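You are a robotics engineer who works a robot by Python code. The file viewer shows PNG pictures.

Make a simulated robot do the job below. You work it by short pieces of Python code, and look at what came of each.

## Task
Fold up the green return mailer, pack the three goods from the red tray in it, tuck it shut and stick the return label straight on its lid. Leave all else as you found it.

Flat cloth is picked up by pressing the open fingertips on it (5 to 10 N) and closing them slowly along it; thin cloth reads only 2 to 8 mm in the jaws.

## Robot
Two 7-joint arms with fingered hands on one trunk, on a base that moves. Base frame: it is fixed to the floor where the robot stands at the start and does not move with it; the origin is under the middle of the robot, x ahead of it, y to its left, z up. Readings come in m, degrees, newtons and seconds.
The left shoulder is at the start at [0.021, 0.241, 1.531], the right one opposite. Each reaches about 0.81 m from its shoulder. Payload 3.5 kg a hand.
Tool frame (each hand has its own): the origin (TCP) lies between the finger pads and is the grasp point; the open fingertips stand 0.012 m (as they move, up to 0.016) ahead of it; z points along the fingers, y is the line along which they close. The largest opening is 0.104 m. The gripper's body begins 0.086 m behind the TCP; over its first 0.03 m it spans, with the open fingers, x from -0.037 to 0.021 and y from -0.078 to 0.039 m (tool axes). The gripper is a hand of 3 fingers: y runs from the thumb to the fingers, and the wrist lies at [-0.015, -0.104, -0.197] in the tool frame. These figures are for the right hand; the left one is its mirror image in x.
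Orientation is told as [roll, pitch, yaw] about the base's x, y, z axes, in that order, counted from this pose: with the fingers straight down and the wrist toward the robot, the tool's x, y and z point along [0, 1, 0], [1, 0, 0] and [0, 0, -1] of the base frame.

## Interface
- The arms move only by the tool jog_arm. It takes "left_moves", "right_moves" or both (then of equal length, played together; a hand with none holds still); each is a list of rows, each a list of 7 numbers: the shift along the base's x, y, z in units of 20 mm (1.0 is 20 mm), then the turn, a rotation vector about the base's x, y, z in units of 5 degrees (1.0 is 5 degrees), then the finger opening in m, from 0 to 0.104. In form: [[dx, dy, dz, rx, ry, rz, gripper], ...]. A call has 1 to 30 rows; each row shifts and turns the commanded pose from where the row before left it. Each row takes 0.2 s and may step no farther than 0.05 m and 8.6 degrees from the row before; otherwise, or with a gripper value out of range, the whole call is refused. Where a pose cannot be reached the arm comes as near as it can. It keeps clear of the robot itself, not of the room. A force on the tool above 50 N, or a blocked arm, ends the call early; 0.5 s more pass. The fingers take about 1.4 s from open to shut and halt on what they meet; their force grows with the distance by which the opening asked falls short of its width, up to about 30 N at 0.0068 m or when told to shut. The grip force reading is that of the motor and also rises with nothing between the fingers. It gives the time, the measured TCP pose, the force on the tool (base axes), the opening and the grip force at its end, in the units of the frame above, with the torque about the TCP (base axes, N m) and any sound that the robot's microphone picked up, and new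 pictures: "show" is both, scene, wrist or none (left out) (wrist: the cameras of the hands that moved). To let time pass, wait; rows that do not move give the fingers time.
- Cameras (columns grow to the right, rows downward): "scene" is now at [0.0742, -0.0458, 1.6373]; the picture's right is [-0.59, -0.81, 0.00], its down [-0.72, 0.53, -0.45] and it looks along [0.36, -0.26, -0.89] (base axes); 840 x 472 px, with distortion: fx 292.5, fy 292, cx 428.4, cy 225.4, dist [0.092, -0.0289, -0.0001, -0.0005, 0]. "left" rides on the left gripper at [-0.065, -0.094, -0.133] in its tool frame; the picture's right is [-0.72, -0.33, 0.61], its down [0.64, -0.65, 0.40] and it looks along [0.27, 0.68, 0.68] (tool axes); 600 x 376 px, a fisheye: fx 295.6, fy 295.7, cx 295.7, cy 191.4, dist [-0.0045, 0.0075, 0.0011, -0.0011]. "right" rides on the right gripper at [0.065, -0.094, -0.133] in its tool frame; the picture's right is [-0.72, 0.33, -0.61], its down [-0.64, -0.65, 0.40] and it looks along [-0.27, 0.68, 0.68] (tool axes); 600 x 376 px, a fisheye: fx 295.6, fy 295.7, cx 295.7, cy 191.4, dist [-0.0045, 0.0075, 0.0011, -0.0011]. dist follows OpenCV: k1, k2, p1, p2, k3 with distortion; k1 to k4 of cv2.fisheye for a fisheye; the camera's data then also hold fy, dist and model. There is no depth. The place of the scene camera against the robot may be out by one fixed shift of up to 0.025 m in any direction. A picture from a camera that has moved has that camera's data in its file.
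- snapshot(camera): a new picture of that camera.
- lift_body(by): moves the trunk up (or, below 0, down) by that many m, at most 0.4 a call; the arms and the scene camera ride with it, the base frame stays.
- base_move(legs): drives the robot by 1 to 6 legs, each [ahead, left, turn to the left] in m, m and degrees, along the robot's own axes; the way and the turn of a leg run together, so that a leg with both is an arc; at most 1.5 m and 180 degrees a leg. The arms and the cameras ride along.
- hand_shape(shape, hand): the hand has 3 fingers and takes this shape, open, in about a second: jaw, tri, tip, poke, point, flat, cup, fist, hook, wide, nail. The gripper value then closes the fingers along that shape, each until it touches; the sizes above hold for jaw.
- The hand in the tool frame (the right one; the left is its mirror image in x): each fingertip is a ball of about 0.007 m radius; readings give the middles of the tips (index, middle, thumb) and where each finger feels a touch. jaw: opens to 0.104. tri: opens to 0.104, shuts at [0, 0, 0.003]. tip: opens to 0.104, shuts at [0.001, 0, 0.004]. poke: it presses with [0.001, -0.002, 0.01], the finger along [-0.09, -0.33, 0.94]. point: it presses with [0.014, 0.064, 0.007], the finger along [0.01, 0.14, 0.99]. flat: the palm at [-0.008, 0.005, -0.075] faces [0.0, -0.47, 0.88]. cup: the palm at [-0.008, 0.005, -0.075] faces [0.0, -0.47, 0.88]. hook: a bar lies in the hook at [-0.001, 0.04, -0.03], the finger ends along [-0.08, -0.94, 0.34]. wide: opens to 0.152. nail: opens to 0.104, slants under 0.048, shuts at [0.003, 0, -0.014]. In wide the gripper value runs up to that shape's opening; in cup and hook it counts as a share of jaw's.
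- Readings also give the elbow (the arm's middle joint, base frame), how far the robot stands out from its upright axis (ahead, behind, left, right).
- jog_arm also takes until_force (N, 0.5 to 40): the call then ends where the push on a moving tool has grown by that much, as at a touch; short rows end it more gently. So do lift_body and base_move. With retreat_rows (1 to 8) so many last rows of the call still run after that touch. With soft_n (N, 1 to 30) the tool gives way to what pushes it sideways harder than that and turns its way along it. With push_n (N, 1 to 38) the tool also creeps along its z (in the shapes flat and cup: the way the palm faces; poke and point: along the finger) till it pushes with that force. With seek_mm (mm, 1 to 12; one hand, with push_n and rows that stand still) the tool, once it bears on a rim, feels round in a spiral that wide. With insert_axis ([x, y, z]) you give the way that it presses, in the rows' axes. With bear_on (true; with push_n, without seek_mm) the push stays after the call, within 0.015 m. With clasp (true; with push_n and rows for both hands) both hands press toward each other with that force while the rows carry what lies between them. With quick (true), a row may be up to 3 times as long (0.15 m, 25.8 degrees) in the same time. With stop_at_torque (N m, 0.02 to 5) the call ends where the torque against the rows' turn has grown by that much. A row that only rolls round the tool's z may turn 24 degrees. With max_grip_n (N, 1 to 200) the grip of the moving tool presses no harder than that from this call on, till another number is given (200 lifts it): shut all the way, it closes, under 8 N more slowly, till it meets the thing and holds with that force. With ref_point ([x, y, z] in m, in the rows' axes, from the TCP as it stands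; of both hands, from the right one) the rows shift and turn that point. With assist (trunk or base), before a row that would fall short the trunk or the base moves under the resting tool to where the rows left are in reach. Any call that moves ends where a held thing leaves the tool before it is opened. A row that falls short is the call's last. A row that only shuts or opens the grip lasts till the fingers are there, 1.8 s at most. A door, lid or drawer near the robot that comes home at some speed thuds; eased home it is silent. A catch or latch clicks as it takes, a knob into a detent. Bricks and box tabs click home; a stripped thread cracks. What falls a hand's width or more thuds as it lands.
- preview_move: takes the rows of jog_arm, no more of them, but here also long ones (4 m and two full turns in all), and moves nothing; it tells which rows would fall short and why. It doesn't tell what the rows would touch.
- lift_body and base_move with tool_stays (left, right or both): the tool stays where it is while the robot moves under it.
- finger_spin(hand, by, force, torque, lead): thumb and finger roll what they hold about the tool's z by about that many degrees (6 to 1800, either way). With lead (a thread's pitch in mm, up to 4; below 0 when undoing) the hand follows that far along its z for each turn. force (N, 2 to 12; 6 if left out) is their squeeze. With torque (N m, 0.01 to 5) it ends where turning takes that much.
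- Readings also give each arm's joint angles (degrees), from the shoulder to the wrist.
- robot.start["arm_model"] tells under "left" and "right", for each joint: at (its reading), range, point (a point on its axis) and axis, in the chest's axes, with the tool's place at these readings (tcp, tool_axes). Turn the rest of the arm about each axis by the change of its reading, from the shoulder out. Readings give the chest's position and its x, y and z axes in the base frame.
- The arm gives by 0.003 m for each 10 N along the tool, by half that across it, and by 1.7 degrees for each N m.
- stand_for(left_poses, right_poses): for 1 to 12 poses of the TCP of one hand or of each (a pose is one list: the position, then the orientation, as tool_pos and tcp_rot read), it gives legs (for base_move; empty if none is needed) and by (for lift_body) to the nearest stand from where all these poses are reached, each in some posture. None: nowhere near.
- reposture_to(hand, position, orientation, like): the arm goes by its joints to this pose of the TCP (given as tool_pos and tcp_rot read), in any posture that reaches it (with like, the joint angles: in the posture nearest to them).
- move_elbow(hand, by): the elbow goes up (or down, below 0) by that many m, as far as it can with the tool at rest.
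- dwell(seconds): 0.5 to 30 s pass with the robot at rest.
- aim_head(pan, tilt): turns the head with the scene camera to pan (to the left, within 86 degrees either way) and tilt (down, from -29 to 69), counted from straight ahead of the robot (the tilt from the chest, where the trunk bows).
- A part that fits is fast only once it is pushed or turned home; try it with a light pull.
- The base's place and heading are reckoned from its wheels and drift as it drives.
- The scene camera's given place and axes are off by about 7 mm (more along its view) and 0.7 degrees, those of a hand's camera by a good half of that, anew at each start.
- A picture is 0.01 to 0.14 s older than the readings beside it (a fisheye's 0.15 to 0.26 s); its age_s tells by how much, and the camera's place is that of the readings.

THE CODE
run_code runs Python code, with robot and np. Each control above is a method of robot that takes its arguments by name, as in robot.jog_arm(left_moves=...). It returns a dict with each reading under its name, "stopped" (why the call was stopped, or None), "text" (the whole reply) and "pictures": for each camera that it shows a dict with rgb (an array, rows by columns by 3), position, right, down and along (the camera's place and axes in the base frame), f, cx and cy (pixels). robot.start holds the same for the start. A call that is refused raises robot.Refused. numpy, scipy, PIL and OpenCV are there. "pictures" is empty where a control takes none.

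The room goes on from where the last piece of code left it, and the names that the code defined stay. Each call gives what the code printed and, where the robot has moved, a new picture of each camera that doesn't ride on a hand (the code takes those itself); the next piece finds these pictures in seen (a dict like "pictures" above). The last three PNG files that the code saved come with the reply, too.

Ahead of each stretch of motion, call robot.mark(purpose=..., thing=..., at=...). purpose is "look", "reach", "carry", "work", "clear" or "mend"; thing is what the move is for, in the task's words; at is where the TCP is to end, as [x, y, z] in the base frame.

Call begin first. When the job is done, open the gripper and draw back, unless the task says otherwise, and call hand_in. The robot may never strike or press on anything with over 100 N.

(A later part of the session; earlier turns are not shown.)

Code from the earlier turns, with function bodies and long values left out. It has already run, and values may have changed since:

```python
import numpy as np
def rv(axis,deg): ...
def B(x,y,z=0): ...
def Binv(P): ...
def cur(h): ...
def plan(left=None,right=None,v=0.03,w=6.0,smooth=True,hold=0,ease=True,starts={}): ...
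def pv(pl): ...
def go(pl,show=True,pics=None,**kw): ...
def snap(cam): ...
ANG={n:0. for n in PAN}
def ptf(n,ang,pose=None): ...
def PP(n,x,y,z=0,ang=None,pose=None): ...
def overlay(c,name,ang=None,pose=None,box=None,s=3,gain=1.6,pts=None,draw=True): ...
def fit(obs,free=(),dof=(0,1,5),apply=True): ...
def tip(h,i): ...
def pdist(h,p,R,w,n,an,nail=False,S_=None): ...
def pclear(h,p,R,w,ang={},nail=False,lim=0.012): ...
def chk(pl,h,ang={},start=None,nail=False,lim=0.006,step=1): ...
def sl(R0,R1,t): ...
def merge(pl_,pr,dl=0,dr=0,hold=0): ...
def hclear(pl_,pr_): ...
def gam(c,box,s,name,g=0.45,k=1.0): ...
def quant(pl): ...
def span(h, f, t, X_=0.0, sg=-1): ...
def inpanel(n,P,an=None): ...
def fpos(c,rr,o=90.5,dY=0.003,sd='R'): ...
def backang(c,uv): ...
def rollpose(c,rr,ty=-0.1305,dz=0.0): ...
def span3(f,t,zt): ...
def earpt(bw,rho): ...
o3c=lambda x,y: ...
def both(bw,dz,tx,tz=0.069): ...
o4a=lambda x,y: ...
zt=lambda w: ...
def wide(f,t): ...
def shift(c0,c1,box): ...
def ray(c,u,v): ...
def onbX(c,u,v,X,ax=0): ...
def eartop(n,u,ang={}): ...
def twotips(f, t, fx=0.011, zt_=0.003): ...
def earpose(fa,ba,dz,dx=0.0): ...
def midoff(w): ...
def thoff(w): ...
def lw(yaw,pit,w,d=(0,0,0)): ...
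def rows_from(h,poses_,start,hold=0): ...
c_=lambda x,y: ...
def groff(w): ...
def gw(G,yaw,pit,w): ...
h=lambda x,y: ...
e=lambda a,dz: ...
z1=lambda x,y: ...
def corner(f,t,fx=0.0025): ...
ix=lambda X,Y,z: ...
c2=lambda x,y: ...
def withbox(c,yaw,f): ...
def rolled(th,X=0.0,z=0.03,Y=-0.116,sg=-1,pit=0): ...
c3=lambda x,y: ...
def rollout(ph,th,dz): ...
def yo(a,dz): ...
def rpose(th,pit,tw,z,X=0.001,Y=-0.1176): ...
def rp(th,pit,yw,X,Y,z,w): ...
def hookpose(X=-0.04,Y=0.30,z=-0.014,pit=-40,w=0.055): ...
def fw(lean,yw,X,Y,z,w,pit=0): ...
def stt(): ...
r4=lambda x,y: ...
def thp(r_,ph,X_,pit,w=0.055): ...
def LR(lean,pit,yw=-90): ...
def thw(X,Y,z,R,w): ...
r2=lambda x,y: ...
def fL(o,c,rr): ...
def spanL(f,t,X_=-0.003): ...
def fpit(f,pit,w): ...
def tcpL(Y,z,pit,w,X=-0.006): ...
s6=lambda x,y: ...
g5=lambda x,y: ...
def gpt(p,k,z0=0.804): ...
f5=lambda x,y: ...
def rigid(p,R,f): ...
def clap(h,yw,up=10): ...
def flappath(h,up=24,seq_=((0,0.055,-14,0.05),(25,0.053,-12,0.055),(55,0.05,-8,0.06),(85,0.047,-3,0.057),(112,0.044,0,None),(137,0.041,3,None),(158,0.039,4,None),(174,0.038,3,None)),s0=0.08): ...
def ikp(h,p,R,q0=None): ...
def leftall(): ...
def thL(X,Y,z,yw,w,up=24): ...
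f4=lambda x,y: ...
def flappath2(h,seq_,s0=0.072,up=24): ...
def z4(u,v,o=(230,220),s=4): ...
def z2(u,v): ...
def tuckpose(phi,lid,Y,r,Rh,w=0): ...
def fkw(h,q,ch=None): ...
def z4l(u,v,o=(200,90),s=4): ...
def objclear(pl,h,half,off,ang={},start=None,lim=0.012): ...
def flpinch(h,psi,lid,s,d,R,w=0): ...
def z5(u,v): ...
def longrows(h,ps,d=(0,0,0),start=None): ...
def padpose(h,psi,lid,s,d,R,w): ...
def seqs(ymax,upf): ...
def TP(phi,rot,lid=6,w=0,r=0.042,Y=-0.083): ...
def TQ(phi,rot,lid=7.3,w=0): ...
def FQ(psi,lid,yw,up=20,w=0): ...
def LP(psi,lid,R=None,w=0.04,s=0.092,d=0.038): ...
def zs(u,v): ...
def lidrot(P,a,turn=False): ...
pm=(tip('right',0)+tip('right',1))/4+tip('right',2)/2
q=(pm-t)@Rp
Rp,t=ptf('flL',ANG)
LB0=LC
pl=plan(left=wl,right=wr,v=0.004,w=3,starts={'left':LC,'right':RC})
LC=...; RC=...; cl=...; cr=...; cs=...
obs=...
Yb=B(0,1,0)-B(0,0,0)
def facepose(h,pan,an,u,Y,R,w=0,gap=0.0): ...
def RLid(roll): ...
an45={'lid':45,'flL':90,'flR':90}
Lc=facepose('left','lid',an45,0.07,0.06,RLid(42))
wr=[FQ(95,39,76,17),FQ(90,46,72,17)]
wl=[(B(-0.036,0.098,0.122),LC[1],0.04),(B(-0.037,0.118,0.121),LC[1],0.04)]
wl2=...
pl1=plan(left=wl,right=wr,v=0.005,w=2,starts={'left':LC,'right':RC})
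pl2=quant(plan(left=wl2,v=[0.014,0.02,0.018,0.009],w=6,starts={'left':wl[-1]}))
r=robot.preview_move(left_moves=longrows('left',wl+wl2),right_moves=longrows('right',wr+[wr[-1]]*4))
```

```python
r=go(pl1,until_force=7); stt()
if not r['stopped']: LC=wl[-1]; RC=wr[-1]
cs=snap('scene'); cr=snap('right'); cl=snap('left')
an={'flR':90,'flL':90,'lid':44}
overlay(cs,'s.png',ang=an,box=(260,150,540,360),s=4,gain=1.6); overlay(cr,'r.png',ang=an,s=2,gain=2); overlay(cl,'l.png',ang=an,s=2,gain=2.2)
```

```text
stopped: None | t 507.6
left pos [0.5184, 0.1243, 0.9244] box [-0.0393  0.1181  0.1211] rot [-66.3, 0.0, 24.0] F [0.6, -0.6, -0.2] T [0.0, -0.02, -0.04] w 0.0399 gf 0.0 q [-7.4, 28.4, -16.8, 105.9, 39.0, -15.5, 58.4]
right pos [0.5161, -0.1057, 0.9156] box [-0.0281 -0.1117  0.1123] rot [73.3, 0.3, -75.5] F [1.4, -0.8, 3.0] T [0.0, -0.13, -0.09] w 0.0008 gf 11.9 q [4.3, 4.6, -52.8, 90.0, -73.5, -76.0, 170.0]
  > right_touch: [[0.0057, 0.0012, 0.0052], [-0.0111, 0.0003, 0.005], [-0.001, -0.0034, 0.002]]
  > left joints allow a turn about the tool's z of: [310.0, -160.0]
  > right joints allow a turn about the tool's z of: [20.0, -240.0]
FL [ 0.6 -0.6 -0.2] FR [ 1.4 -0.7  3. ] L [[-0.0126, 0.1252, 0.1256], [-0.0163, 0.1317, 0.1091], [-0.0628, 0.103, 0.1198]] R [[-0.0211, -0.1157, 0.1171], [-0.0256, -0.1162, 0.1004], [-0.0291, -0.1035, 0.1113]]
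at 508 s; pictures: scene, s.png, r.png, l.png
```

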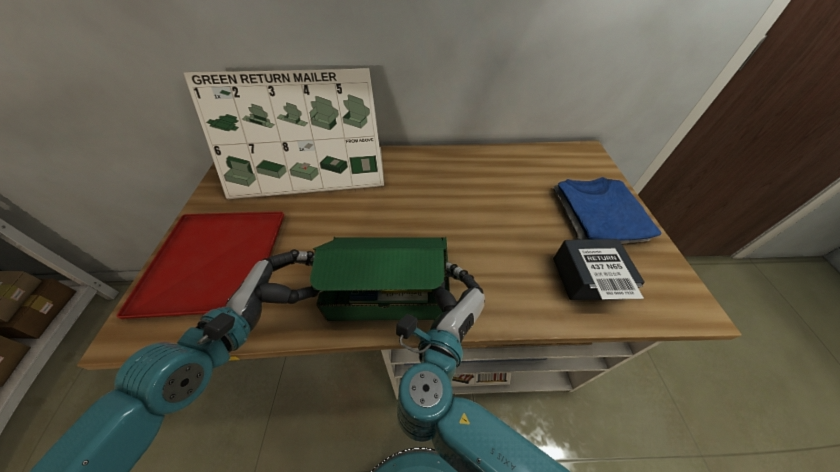

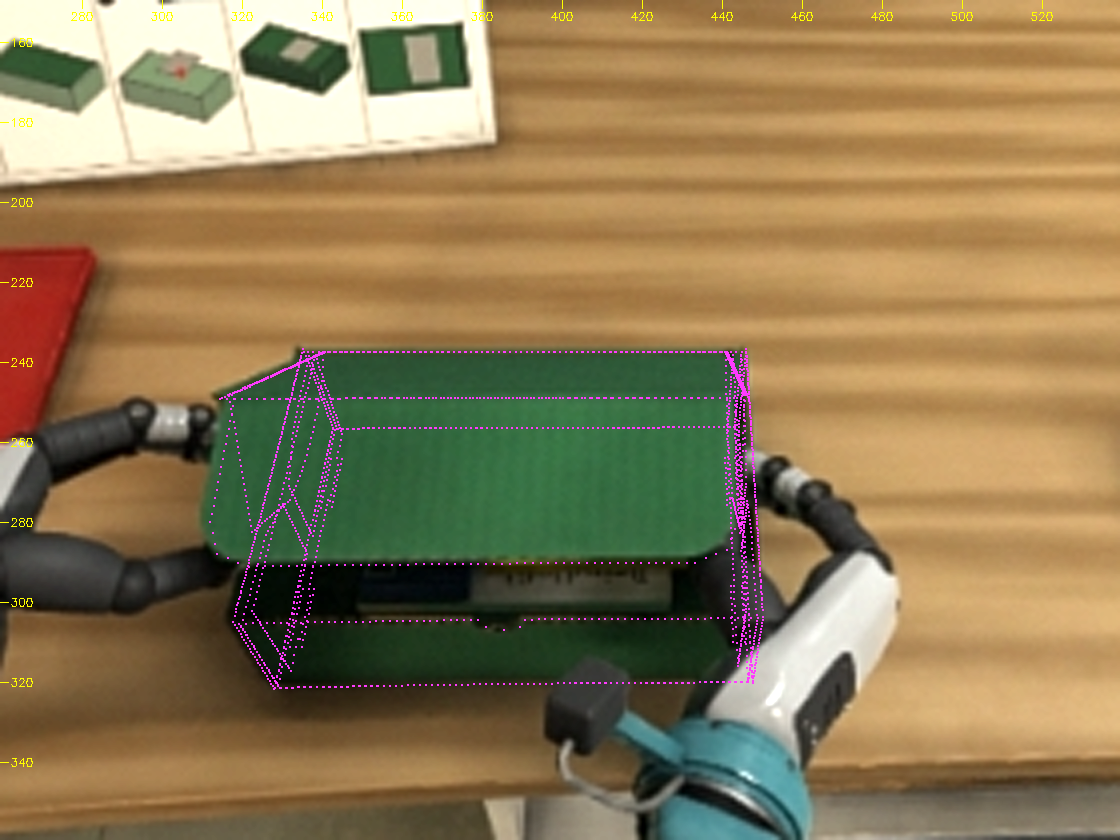

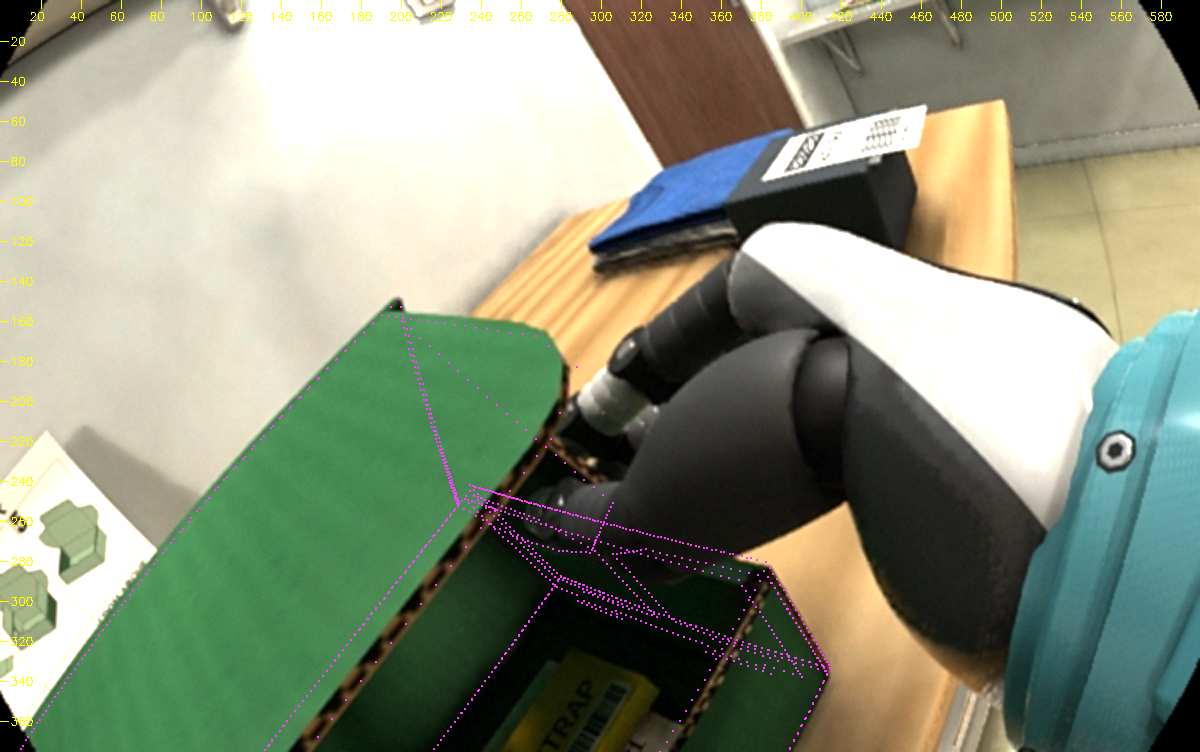

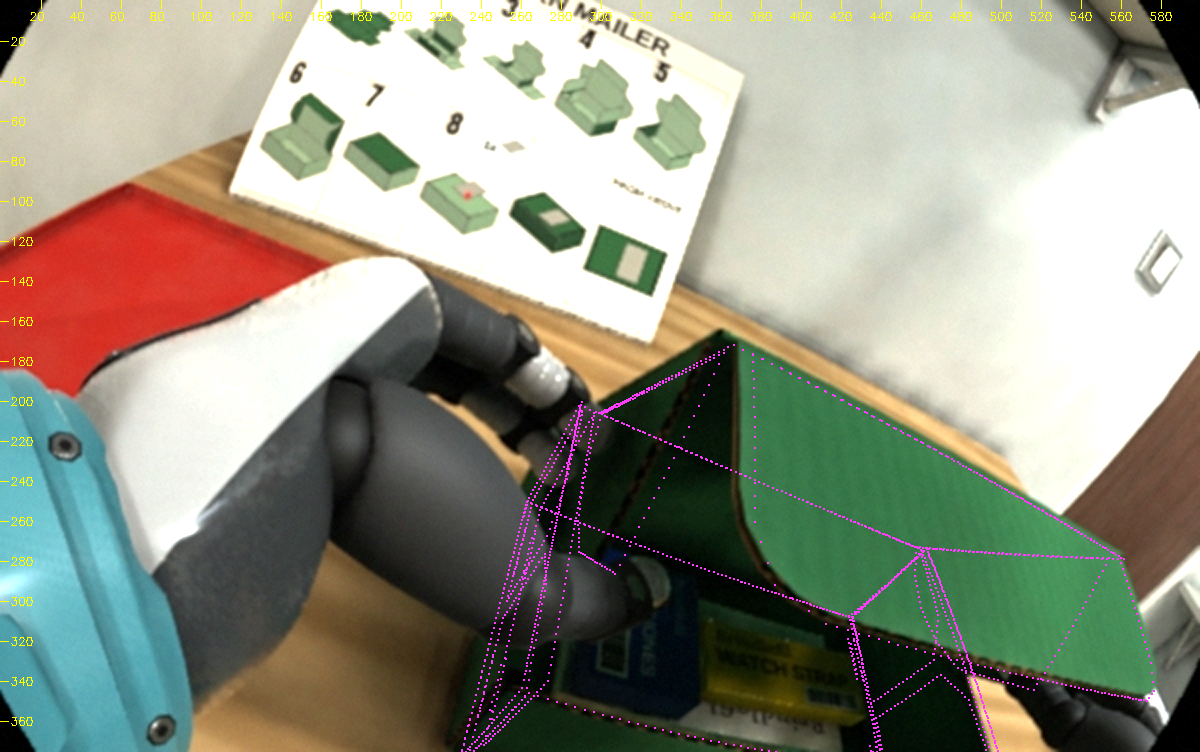

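```python
ANG.update(flL=90,flR=90,lid=44)
an44={'lid':44}
Lc=facepose('left','lid',an44,0.072,0.055,RLid(38))
nrm=-ptf('lid',ANG)[0][:,2]
wl2=[(B(-0.032,0.154,0.128),LC[1],0.03),(B(0.025,0.154,0.167),sl(LC[1],Lc[1],0.5),0.005),(Lc[0]+nrm*0.025+B(0,0.02,0)-B(0,0,0),Lc[1],0.0),(Lc[0]+nrm*0.008,Lc[1],0.0)]
pl2=quant(plan(left=wl2,v=[0.014,0.02,0.018,0.009],w=6,starts={'left':LC})); chk(pl2,'left',{},LC,lim=0.009); r=pv(pl2); print(np.round(nrm,2))
if 'every row' in r['text']:
    robot.mark(purpose='reach',thing='lid of the green mailer',at=Lc[0].tolist())
    r=go(pl2,show=False); LC=wl2[-1]; print(r['stopped'])
    pl=plan(left=[(Lc[0]-nrm*0.006,Lc[1],0.0)],v=0.003,ease=False,starts={'left':LC})
    r=go(pl,until_force=2.0); stt()
    cs=snap('scene'); cl=snap('left')
    overlay(cs,'s.png',box=(260,150,540,360),s=4,gain=1.6); overlay(cl,'l.png',s=2,gain=1.6)
```

```text
0 [-0.037  0.127  0.122] 0.04 {'flL': (0.0018, 40)}
   16 [0.044 0.057 0.146] 0.0 {'lid': (0.008, 60)}
17 rows: every row is in reach
left fingertips at the last pose, as now bent (base frame): [[0.618, 0.051, 0.933], [0.613, 0.064, 0.924], [0.573, 0.059, 0.964]]
[ 0.71 -0.04  0.71]
None
stopped: stopped in row 5 (left hand): the force on the tool changed by as much as was asked; the commanded pose now lies on the row's line, as far along as the tool got | t 512.7
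left pos [0.5918, 0.0595, 0.9443] box [0.0378 0.0577 0.141 ] rot [-38.1, 38.1, -3.2] F [0.1, -1.5, 0.5] T [-0.02, -0.03, -0.01] w 0.0 gf 11.9 q [54.0, 20.5, -47.6, 61.6, 71.8, -75.8, 43.7]
right pos [0.516, -0.1061, 0.9146] box [-0.0282 -0.1121  0.1113] rot [73.2, 0.3, -75.5] F [-0.3, -0.1, 1.0] T [-0.02, -0.06, -0.05] w 0.0011 gf 12.3 q [4.3, 4.5, -52.8, 89.9, -73.5, -76.1, 170.0]
  > right_touch: [[0.0057, 0.0007, 0.0048], [-0.0108, -0.0002, 0.0047], [-0.0001, -0.0039, 0.0006]]
  > left joints allow a turn about the tool's z of: [60.0, -50.0]
  > stopped in row 5 (left hand): the force on the tool changed by as much as was asked; the commanded pose now lies on the row's line, as far along as the tool got
FL [ 0.2 -1.5  0.5] FR [-0.3 -0.1  1. ] L [[0.0416, 0.05, 0.1394], [0.0332, 0.0646, 0.1339], [0.0334, 0.0567, 0.1422]] R [[-0.0228, -0.115, 0.115], [-0.0257, -0.1166, 0.0994], [-0.0292, -0.1033, 0.1111]]
at 513 s; pictures: scene, s.png, l.png
```

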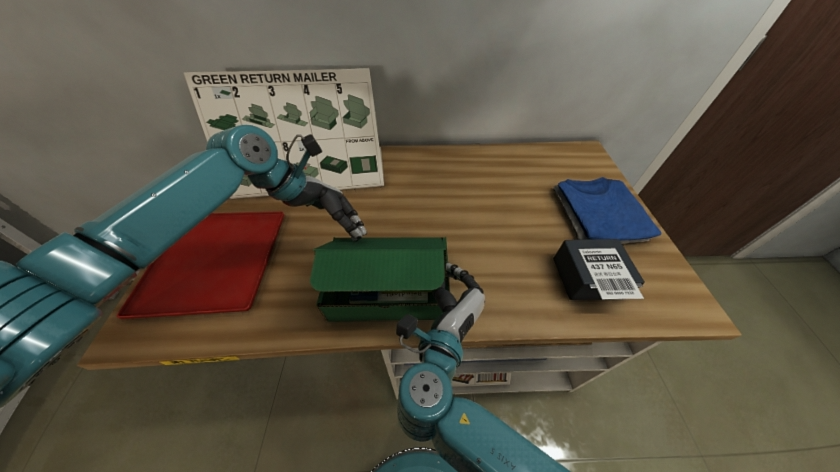

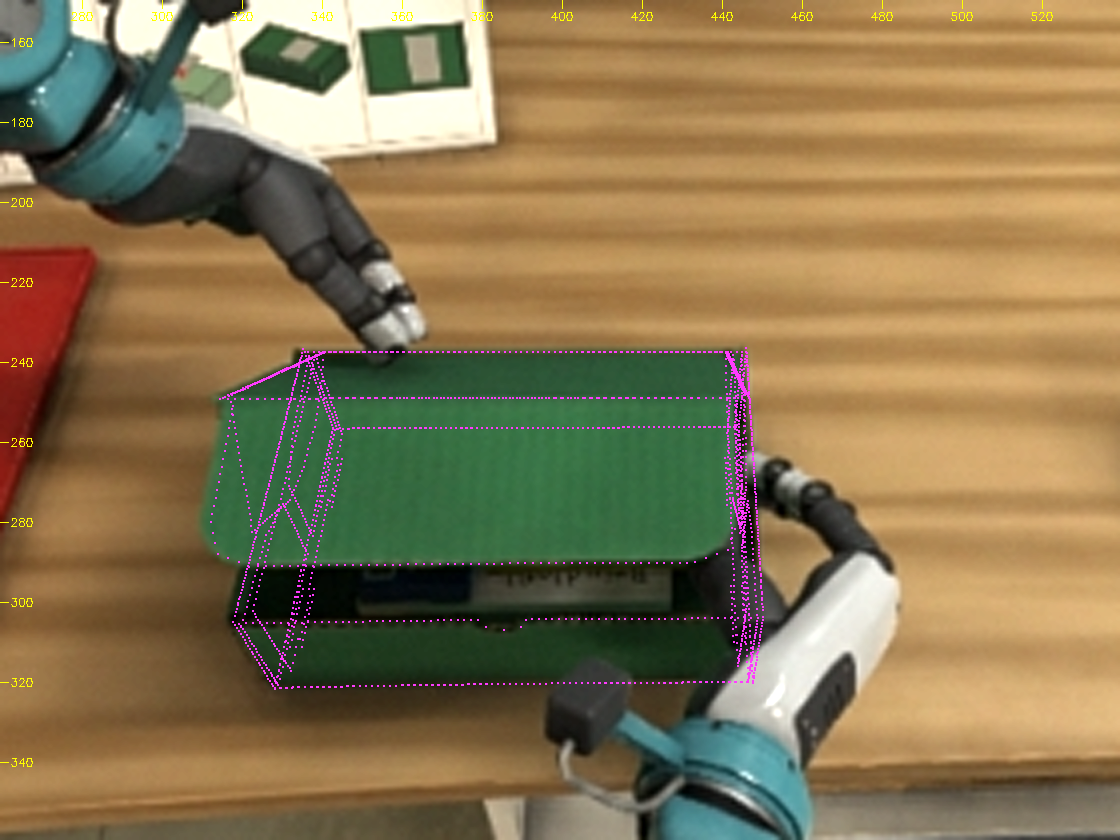

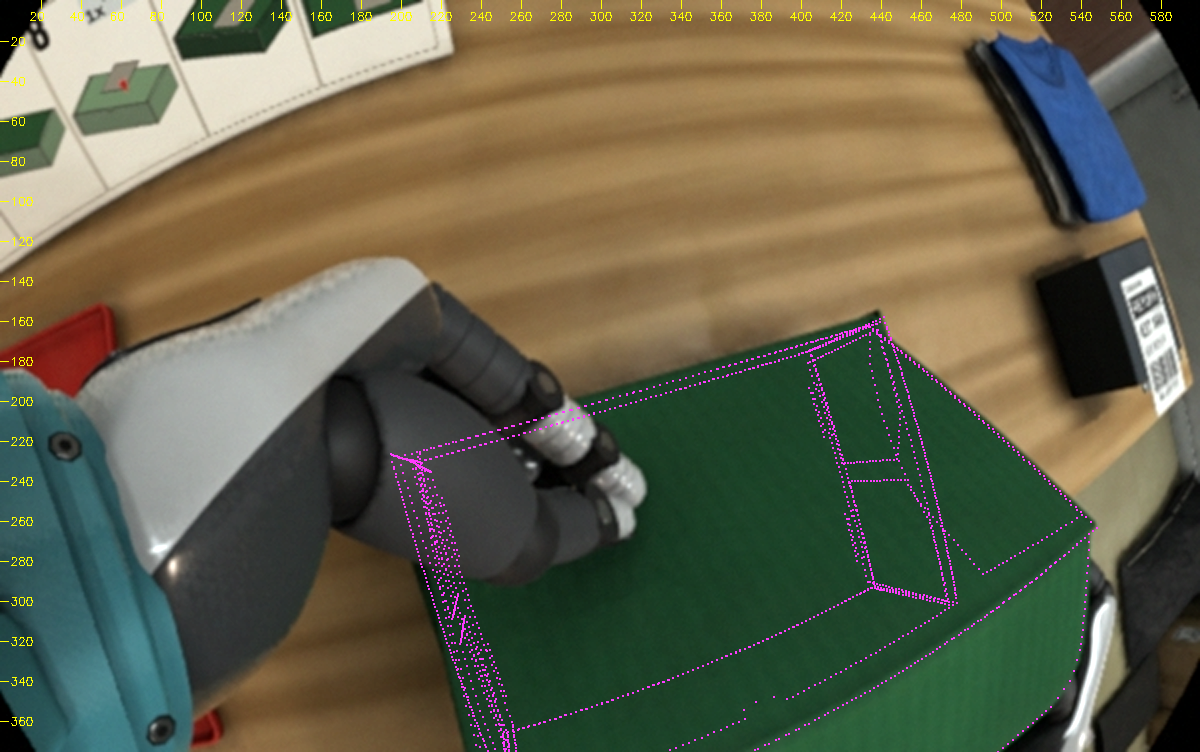

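```python
pL,RL=cur('left'); LC=(pL,RL,0.0)
ANG.update(tuck=57)
def RT(up,yw=62): return clap('right',yw,up)
def TK(lid,phi,r,up,gap=0.0,Y=0.015,yw=62):
    R=RT(up,yw); an={**ANG,'lid':lid,'tuck':phi}; Rp,t=ptf('tuck',an)
    mt=np.array([-0.011,0.007,0.004]); p=t+Rp@np.array([0.305+r,Y,-0.0025-0.02])-R@mt
    for _ in range(6):
        dd=pdist('right',p,R,0,'tuck',an)[36:].min()-gap; p=p+Rp[:,2]*dd
    return p,R,0.0
zt=RC[1][:,2]
W1=(RC[0]+[0,0,0.002],RC[1],0.022)
W2=(W1[0]-zt*0.045,RC[1],0.022)
W3=(B(-0.128,-0.11,0.155),sl(RC[1],RT(45),0.45),0.008)
W4=(B(-0.115,-0.04,0.205),sl(RC[1],RT(45),0.9),0.0)
W5=TK(44,57,0.047,45,0.006)
wr=[W1,W2,W3,W4,W5]
plR=quant(plan(right=wr,v=[0.0011,0.014,0.02,0.024,0.016],w=5,starts={'right':RC})); chk(plR,'right',{},RC,lim=0.01); print(np.round([x[6] for x in plR['right_moves']],3))
S1=[(44,57,0.047,45),(45,75,0.047,45),(46,95,0.047,43),(47,116,0.047,40),(55,116,0.046,33),(62,116,0.042,27),(67,114,0.035,24),(70,104,0.028,24)]
Rr=[TK(*x) for x in S1]; L_=[facepose('left','lid',{'lid':x[0]},0.072,0.055,RLid(38-(x[0]-44)*0.6)) for x in S1]
for x,a,b in zip(S1,L_,Rr):
    an={'lid':x[0],'tuck':x[1]}; print(x,np.round(Binv(b[0]),3),'tip',np.round(Binv(PP('tuck',0.376,0,ang=an)),3),pclear('right',*b,an,lim=0.015),hclear(a,b))
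r=robot.preview_move(left_moves=longrows('left',[LC]*5+L_),right_moves=longrows('right',wr+Rr)); print(r['text'].split('\nleft fingertips')[0])
```

```text
0 [-0.028 -0.112  0.109] 0.006 {'flR': (-0.0001, 40)}
   1 [-0.028 -0.112  0.11 ] 0.02 {'flR': (0.0068, 40)}
   2 [-0.031 -0.113  0.112] 0.02 {'flR': (0.0055, 40)}
   3 [-0.043 -0.119  0.116] 0.02 {'flR': (0.0004, 40)}
   4 [-0.059 -0.124  0.121] 0.02 {'flR': (0.0041, 40)}
   16 [-0.082  0.018  0.2  ] 0.0 {'tuck': (0.0091, 60)}
   17 [-0.077  0.024  0.198] 0.0 {'tuck': (0.006, 60)}
[0.006 0.02  0.02  0.02  0.02  0.02  0.016 0.012 0.008 0.004 0.004 0.
 0.    0.    0.    0.    0.    0.   ]
(44, 57, 0.047, 45) [-0.076  0.024  0.192] tip [-0.098  0.     0.168] {'tuck': (0.0, 60)} 0.099
(45, 75, 0.047, 45) [-0.074  0.024  0.174] tip [-0.092 -0.     0.144] {'tuck': (0.0, 60)} 0.093
(46, 95, 0.047, 43) [-0.068  0.023  0.158] tip [-0.076 -0.     0.123] {'tuck': (0.0, 50)} 0.083
(47, 116, 0.047, 40) [-0.061  0.023  0.147] tip [-0.054  0.     0.109] {'tuck': (0.0, 50)} 0.074
(55, 116, 0.046, 33) [-0.069  0.022  0.128] tip [-0.057  0.     0.09 ] {'tuck': (-0.0, 50)} 0.075
(62, 116, 0.042, 27) [-0.074  0.022  0.114] tip [-0.058  0.     0.074] {'tuck': (-0.0, 50)} 0.075
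(67, 114, 0.035, 24) [-0.079  0.022  0.109] tip [-0.059  0.     0.062] {'front': (0.0142, 60), 'lid': (0.0139, 49), 'tuck': (-0.0, 50)} 0.075
(70, 104, 0.028, 24) [-0.083  0.022  0.11 ] tip [-0.071 -0.     0.055] {'lid': (0.008, 50), 'tuck': (0.0, 50)} 0.077
right hand would fall short: row 3, 4, 5, 6, 7, 8, 9, 10 (row 3: the arm would meet the robot's body; short by 0.028 m and 6.0 degrees; another posture of the arm reaches the last pose; with assist the robot looks for a place from which the rows are in reach)
at 513 s; pictures: scene
```

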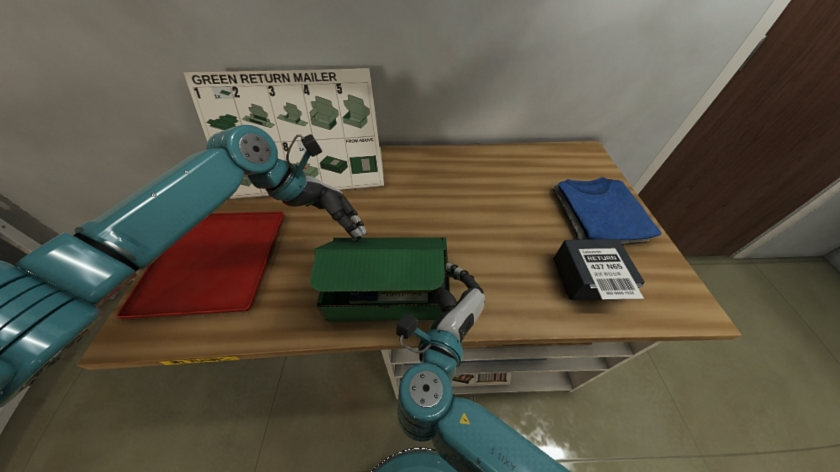

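```python
def rpath(yw,Y,ups):
    W1=(RC[0]+[0,0,0.002],RC[1],0.022)
    W2=(W1[0]+B(-0.042,-0.002,0.008)-B(0,0,0),rv([0,0,1],2)@RC[1],0.022)
    W3=(B(-0.122,-0.125,0.15),sl(RC[1],RT(ups[0],yw),0.6),0.008)
    W4=(B(-0.112,-0.055,0.208),sl(RC[1],RT(ups[0],yw),0.95),0.0)
    S1=[(44,57,0.047,ups[0]),(45,75,0.047,ups[0]),(46,95,0.047,ups[0]-2),(47,116,0.047,ups[0]-5),(55,116,0.046,(ups[0]+ups[1])/2),(62,116,0.042,ups[1]+2),(67,114,0.035,ups[1]),(70,104,0.028,ups[1])]
    return [W1,W2,W3,W4,TK(44,57,0.047,ups[0],0.006,Y,yw)],S1,[TK(*x,0,Y,yw) for x in S1]
for yw,Y,ups in ((50,0.0,(42,24)),(42,0.005,(42,24)),(35,0.01,(40,22))):
    wr,S1,Rr=rpath(yw,Y,ups)
    r=robot.preview_move(left_moves=longrows('left',[LC]*5+L_),right_moves=longrows('right',wr+Rr)); print(yw,Y,r['text'].split('\nleft fingertips')[0])
    for x,a,b in list(zip(S1,L_,Rr))[::1]:
        an={'lid':x[0],'tuck':x[1]}; print('   ',x,np.round(Binv(b[0]),3),pclear('right',*b,an,lim=0.015),hclear(a,b))
```

```text
50 0.0 right hand would fall short: row 3, 4, 5, 6, 7, 8 (row 3: the arm would meet the robot's body; short by 0.017 m and 5.0 degrees; another posture of the arm reaches the last pose; with assist the robot looks for a place from which the rows are in reach)
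    (44, 57, 0.047, 42) [-0.078  0.008  0.192] {'tuck': (0.0, 60)} 0.107
    (45, 75, 0.047, 42) [-0.077  0.008  0.175] {'tuck': (-0.0, 60)} 0.1
    (46, 95, 0.047, 40) [-0.07   0.008  0.158] {'tuck': (0.0, 60)} 0.09
    (47, 116, 0.047, 37) [-0.061  0.008  0.146] {'tuck': (0.0, 50)} 0.08
    (55, 116, 0.046, 33.0) [-0.07   0.007  0.128] {'tuck': (-0.0, 50)} 0.081
    (62, 116, 0.042, 26) [-0.075  0.006  0.114] {'tuck': (-0.0, 50)} 0.081
    (67, 114, 0.035, 24) [-0.079  0.006  0.109] {'lid': (0.0119, 48), 'tuck': (0.0, 50)} 0.082
    (70, 104, 0.028, 24) [-0.084  0.006  0.11 ] {'lid': (0.0081, 50), 'tuck': (-0.0, 50)} 0.083
42 0.005 right hand would fall short: row 3, 4, 5, 6, 7, 8 (row 3: the arm would meet the robot's body; short by 0.013 m and 5.0 degrees; another posture of the arm reaches the last pose; with assist the robot looks for a place from which the rows are in reach)
    (44, 57, 0.047, 42) [-0.079  0.013  0.192] {'tuck': (-0.0, 60)} 0.105
    (45, 75, 0.047, 42) [-0.078  0.013  0.175] {'tuck': (-0.0, 60)} 0.099
    (46, 95, 0.047, 40) [-0.071  0.013  0.158] {'tuck': (-0.0, 60)} 0.088
    (47, 116, 0.047, 37) [-0.061  0.012  0.146] {'lid': (0.0141, 45), 'tuck': (0.0, 50)} 0.077
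    (55, 116, 0.046, 33.0) [-0.07   0.012  0.128] {'lid': (0.0118, 45), 'tuck': (0.0, 50)} 0.078
    (62, 116, 0.042, 26) [-0.075  0.011  0.114] {'lid': (0.0105, 45), 'tuck': (0.0, 50)} 0.078
    (67, 114, 0.035, 24) [-0.079  0.01   0.109] {'lid': (0.0082, 45), 'tuck': (0.0, 50)} 0.079
    (70, 104, 0.028, 24) [-0.084  0.01   0.11 ] {'lid': (0.007, 49), 'tuck': (0.0, 50)} 0.081
35 0.01 right hand would fall short: row 3, 4, 5, 6, 7, 8 (row 3: the arm would meet the robot's body; short by 0.003 m and 1.0 degrees; another posture of the arm reaches the last pose; with assist the robot looks for a place from which the rows are in reach)
    (44, 57, 0.047, 40) [-0.08   0.017  0.192] {'tuck': (0.0, 60)} 0.104
    (45, 75, 0.047, 40) [-0.079  0.017  0.175] {'tuck': (0.0, 60)} 0.098
    (46, 95, 0.047, 38) [-0.072  0.017  0.158] {'tuck': (-0.0, 60)} 0.087
    (47, 116, 0.047, 35) [-0.061  0.016  0.146] {'lid': (0.01, 45), 'tuck': (0.0, 50)} 0.075
    (55, 116, 0.046, 31.0) [-0.07   0.016  0.128] {'lid': (0.008, 45), 'tuck': (-0.0, 50)} 0.076
    (62, 116, 0.042, 24) [-0.075  0.015  0.114] {'lid': (0.0067, 45), 'tuck': (0.0, 50)} 0.076
    (67, 114, 0.035, 22) [-0.079  0.014  0.109] {'front': (0.0148, 60), 'lid': (0.0036, 45), 'tuck': (-0.0, 50)} 0.077
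    (70, 104, 0.028, 22) [-0.084  0.014  0.11 ] {'lid': (0.005, 48), 'tuck': (0.0, 50)} 0.078
at 513 s; pictures: scene
```

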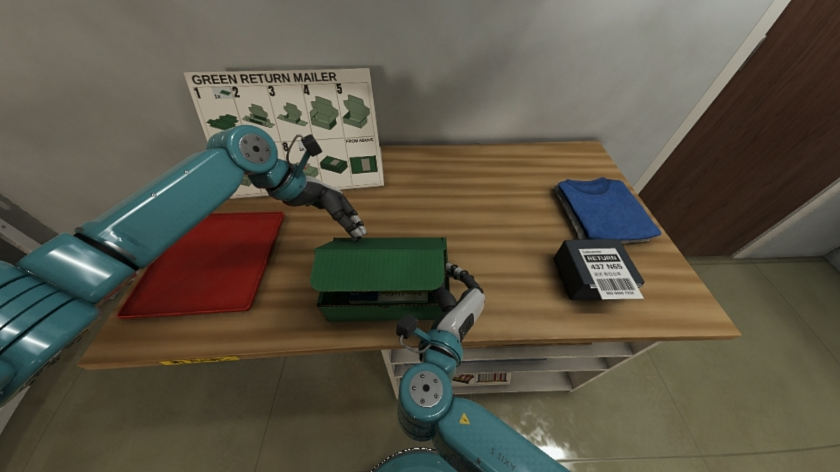

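```python
def rpath(yw,Y,ups):
    W1=(RC[0]+[0,0,0.002],RC[1],0.022)
    W2=(W1[0]+B(-0.042,-0.002,0.006)-B(0,0,0),rv([0,0,1],4)@RC[1],0.022)
    W3=(B(-0.075,-0.155,0.135),sl(RC[1],RT(ups[0],yw),0.4),0.014)
    W4=(B(-0.07,-0.14,0.205),sl(RC[1],RT(ups[0],yw),0.85),0.0)
    W5=(B(-0.075,-0.06,0.212),RT(ups[0],yw),0.0)
    S1=[(44,57,0.047,ups[0]),(45,75,0.047,ups[0]),(46,95,0.047,ups[0]-2),(47,116,0.047,ups[0]-5),(55,116,0.046,(ups[0]+ups[1])/2),(62,116,0.042,ups[1]+2),(67,114,0.035,ups[1]),(70,104,0.028,ups[1])]
    return [W1,W2,W3,W4,W5,TK(44,57,0.047,ups[0],0.006,Y,yw)],S1,[TK(*x,0,Y,yw) for x in S1]
for yw,Y,ups in ((40,0.0,(42,24)),(35,0.0,(35,22)),(35,-0.02,(35,22)),(35,0.0,(25,18)),(40,-0.03,(35,22)),(32,-0.01,(50,25))):
    wr,S1,Rr=rpath(yw,Y,ups)
    r=robot.preview_move(left_moves=longrows('left',[LC]*6+L_),right_moves=longrows('right',wr+Rr)); print(yw,Y,ups,r['text'].split('\nleft fingertips')[0])
```

```text
40 0.0 (42, 24) every row is in reach
35 0.0 (35, 22) every row is in reach
35 -0.02 (35, 22) every row is in reach
35 0.0 (25, 18) every row is in reach
40 -0.03 (35, 22) every row is in reach
32 -0.01 (50, 25) every row is in reach
at 513 s; pictures: scene
```

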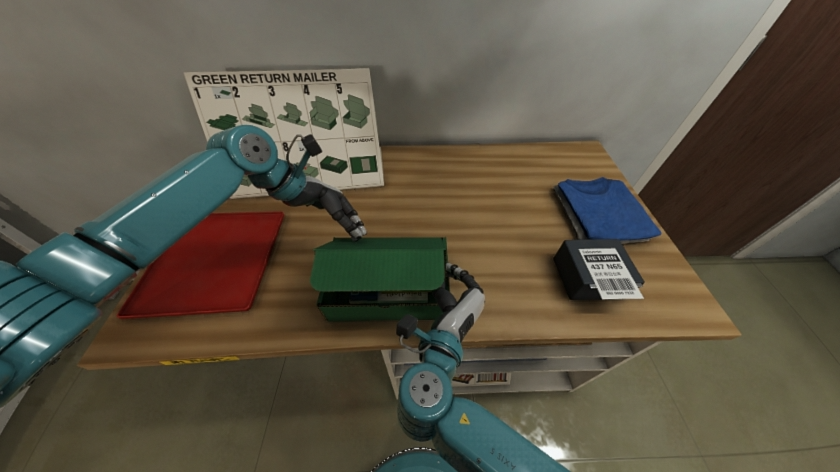

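```python
wr,S1,Rr=rpath(40,0.0,(42,24))
wr[1]=(wr[1][0]+B(-0.003,0.001,0)-B(0,0,0),wr[1][1],wr[1][2])
plR=quant(plan(right=wr,v=[0.001,0.013,0.016,0.02,0.024,0.016],w=5,starts={'right':RC})); chk(plR,'right',{},RC,lim=0.009); print(np.round([x[6] for x in plR['right_moves']],3))
LC1=(LC[0]-nrm*0.002,LC[1],0.0)
plL={'left_moves':[list(-nrm*0.002/0.02)+[0,0,0,0.0]]}
pl=merge(plL,plR,0,1); r=pv(pl)
```

```text
0 [-0.028 -0.112  0.109] 0.005 {'flR': (-0.0003, 40)}
   1 [-0.028 -0.112  0.11 ] 0.016 {'flR': (0.0048, 40)}
   2 [-0.03  -0.112  0.111] 0.019 {'flR': (0.0063, 40)}
   3 [-0.044 -0.112  0.113] 0.019 {'flR': (0.006, 40)}
   4 [-0.061 -0.113  0.114] 0.019 {'flR': (0.0074, 50)}
   19 [-0.08   0.002  0.201] 0.0 {'tuck': (0.0087, 60)}
   20 [-0.08   0.008  0.198] 0.0 {'tuck': (0.006, 60)}
[0.005 0.016 0.019 0.019 0.019 0.019 0.019 0.014 0.014 0.01  0.006 0.
 0.    0.    0.    0.    0.    0.    0.    0.    0.   ]
22 rows: every row is in reach
left fingertips at the last pose, as now bent (base frame): [[0.593, 0.051, 0.942], [0.586, 0.067, 0.935], [0.587, 0.058, 0.944]]
right fingertips at the last pose, as now bent (base frame): [[0.478, 0.018, 1.006], [0.471, 0.01, 0.993], [0.465, 0.024, 1.002]]
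at 513 s; pictures: scene
```

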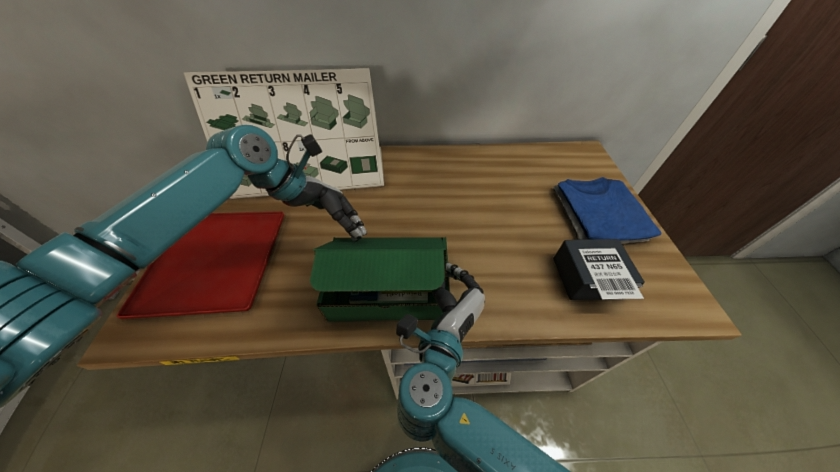

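```python
robot.mark(purpose='reach',thing='tuck of the green mailer',at=wr[-1][0].tolist())
r=go(pl); LC=LC1; RC=wr[-1]; stt()
cs=snap('scene'); cl=snap('left'); cr=snap('right')
overlay(cs,'s.png',box=(260,150,540,360),s=4,gain=1.6); overlay(cl,'l.png',s=2,gain=1.6); overlay(cr,'r.png',s=2,gain=1.6)
```

```text
stopped: None | t 517.8
left pos [0.5907, 0.0601, 0.9427] box [0.0366 0.0582 0.1394] rot [-38.1, 38.1, -3.2] F [1.3, 0.5, 1.9] T [0.01, 0.01, -0.03] w 0.0 gf 12.2 q [53.8, 20.6, -47.6, 61.8, 71.7, -75.7, 43.7]
right pos [0.4718, 0.0167, 1.0034] box [-0.0795  0.0079  0.2001] rot [48.1, 0.1, -43.8] F [-0.9, 0.1, -1.4] T [0.01, 0.03, 0.02] w 0.0001 gf 12.2 q [17.2, 3.8, -64.2, 117.1, -36.8, -90.4, 117.4]
  > left joints allow a turn about the tool's z of: [50.0, -50.0]
  > right joints allow a turn about the tool's z of: [10.0, -360.0]
FL [1.3 0.6 1.9] FR [-0.9  0.  -1.4] L [[0.0405, 0.0506, 0.1378], [0.0321, 0.0651, 0.1323], [0.0323, 0.0572, 0.1406]] R [[-0.0723, 0.011, 0.2025], [-0.0821, 0.0032, 0.1897], [-0.0825, 0.011, 0.1983]]
at 518 s; pictures: scene, s.png, l.png, r.png
```

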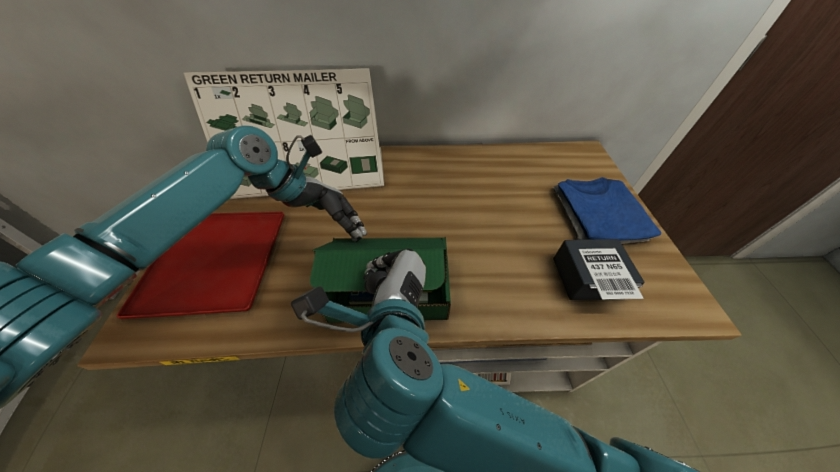

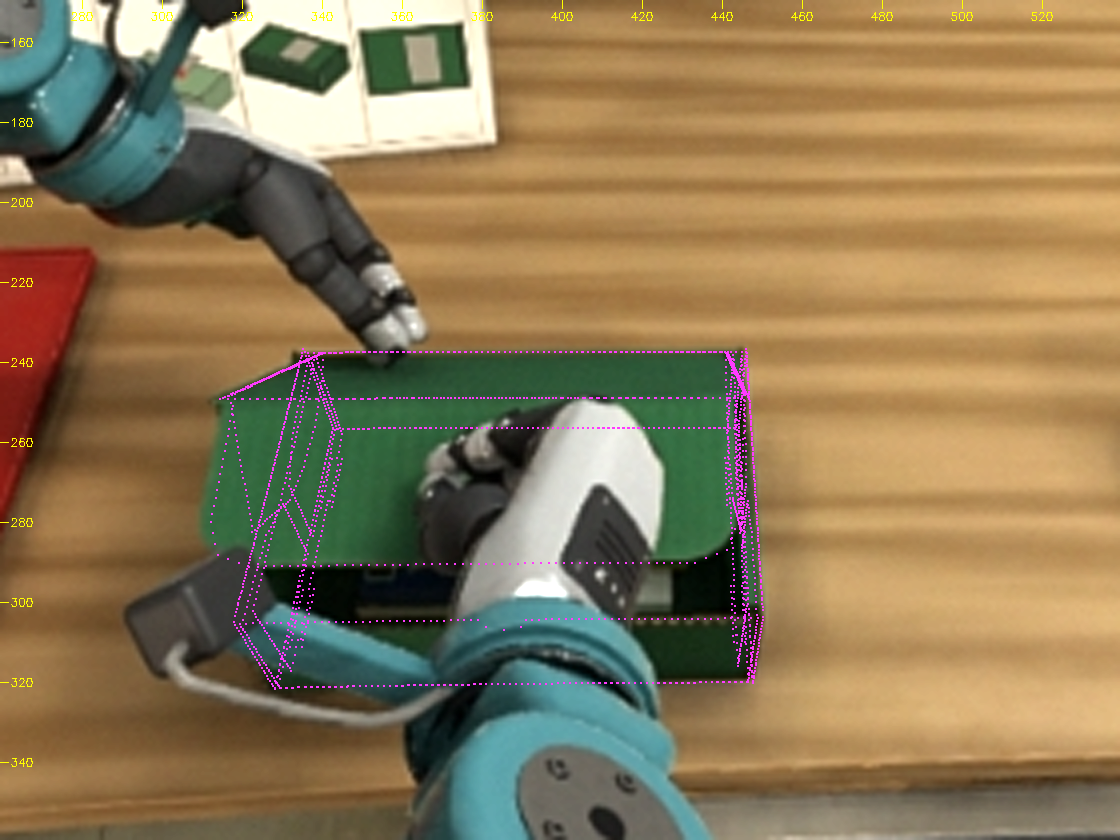

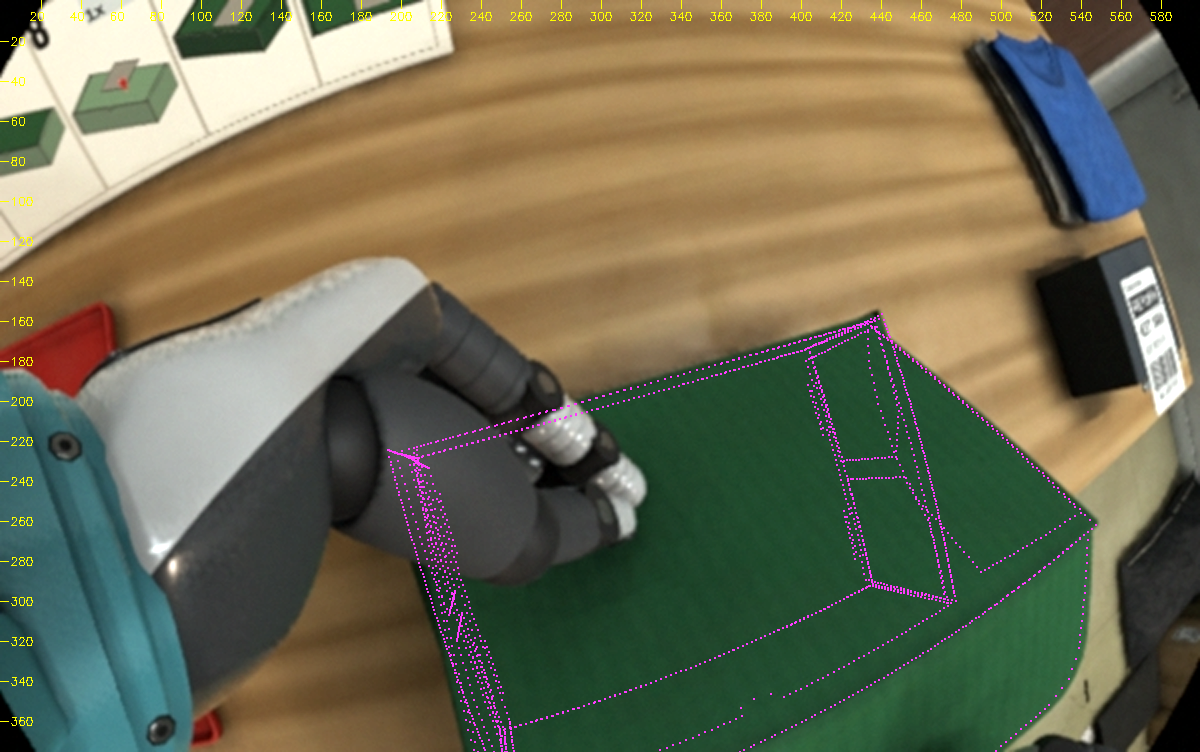

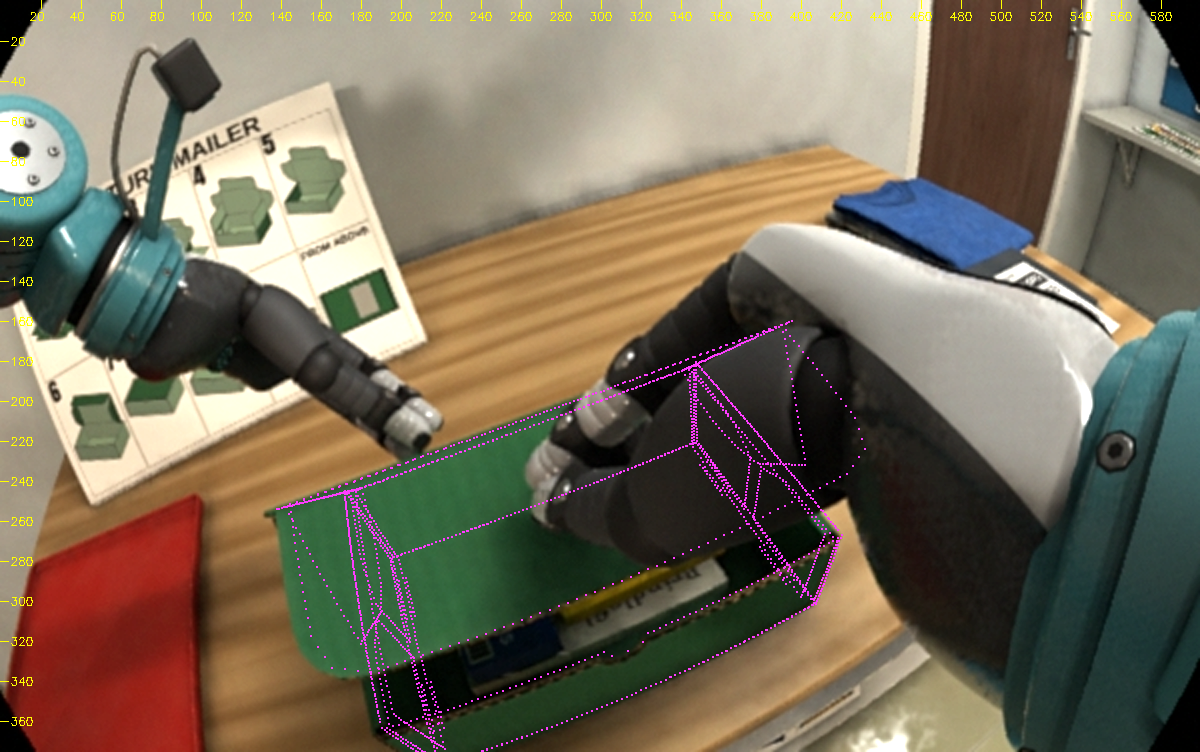

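```python
def LL(ld,s=0.072,Y=0.055): 
    return facepose('left','lid',{'lid':ld},s,Y,RLid(38-(ld-44)*0.6))
dL=LC[0]-LL(44)[0]; print(np.round(dL,4))
def LLo(ld,s=0.072,Y=0.055):
    P=LL(ld,s,Y); return (P[0]+rv(Yb,-(ld-44))@dL,P[1],0.0)
wl=[LLo(x[0]) for x in S1[:4]]; wr=Rr[:4]
pl=plan(left=wl,right=wr,v=0.006,w=3,starts={'left':LC,'right':RC}); r=pv(pl)
if 'every row' in r['text']:
    robot.mark(purpose='work',thing='tuck and lid of the green mailer',at=Rr[-1][0].tolist())
    r=go(pl); LC=wl[-1]; RC=wr[-1]; stt()
    cs=snap('scene'); cl=snap('left'); cr=snap('right'); an={'lid':47,'tuck':110}
    overlay(cs,'s.png',ang=an,box=(260,150,540,360),s=4,gain=1.6); overlay(cl,'l.png',ang=an,s=2,gain=1.6); overlay(cr,'r.png',ang=an,s=2,gain=1.6)
```

```text
[-0.0022  0.001  -0.0005]
11 rows: every row is in reach
left fingertips at the last pose, as now bent (base frame): [[0.59, 0.051, 0.94], [0.584, 0.067, 0.932], [0.584, 0.058, 0.942]]
right fingertips at the last pose, as now bent (base frame): [[0.497, 0.017, 0.954], [0.487, 0.011, 0.941], [0.487, 0.019, 0.95]]
stopped: None | t 520.5
left pos [0.5879, 0.0594, 0.9415] box [0.0339 0.0574 0.1382] rot [-38.1, 36.3, -3.7] F [1.0, 0.8, 0.4] T [0.03, -0.04, -0.03] w 0.0 gf 12.2 q [52.5, 21.6, -47.5, 64.3, 71.0, -74.5, 43.7]
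right pos [0.4888, 0.0156, 0.9509] box [-0.0625  0.0078  0.1476] rot [52.7, 0.3, -43.8] F [-3.2, 0.2, 2.5] T [-0.02, 0.02, -0.03] w 0.0001 gf 11.8 q [15.3, 7.6, -64.2, 107.7, -39.7, -76.8, 129.2]
  > right_touch: [-, [-0.0121, 0.02, -0.0002], -]
  > left joints allow a turn about the tool's z of: [60.0, -60.0]
  > right joints allow a turn about the tool's z of: [30.0, -220.0]
FL [1.  0.9 0.4] FR [-3.2  0.   2.5] L [[0.0377, 0.0497, 0.1367], [0.0296, 0.0643, 0.1309], [0.0295, 0.0564, 0.1393]] R [[-0.0553, 0.0112, 0.1501], [-0.0651, 0.0047, 0.1373], [-0.0652, 0.0125, 0.1443]]
at 522 s; pictures: scene, s.png, l.png, r.png
```

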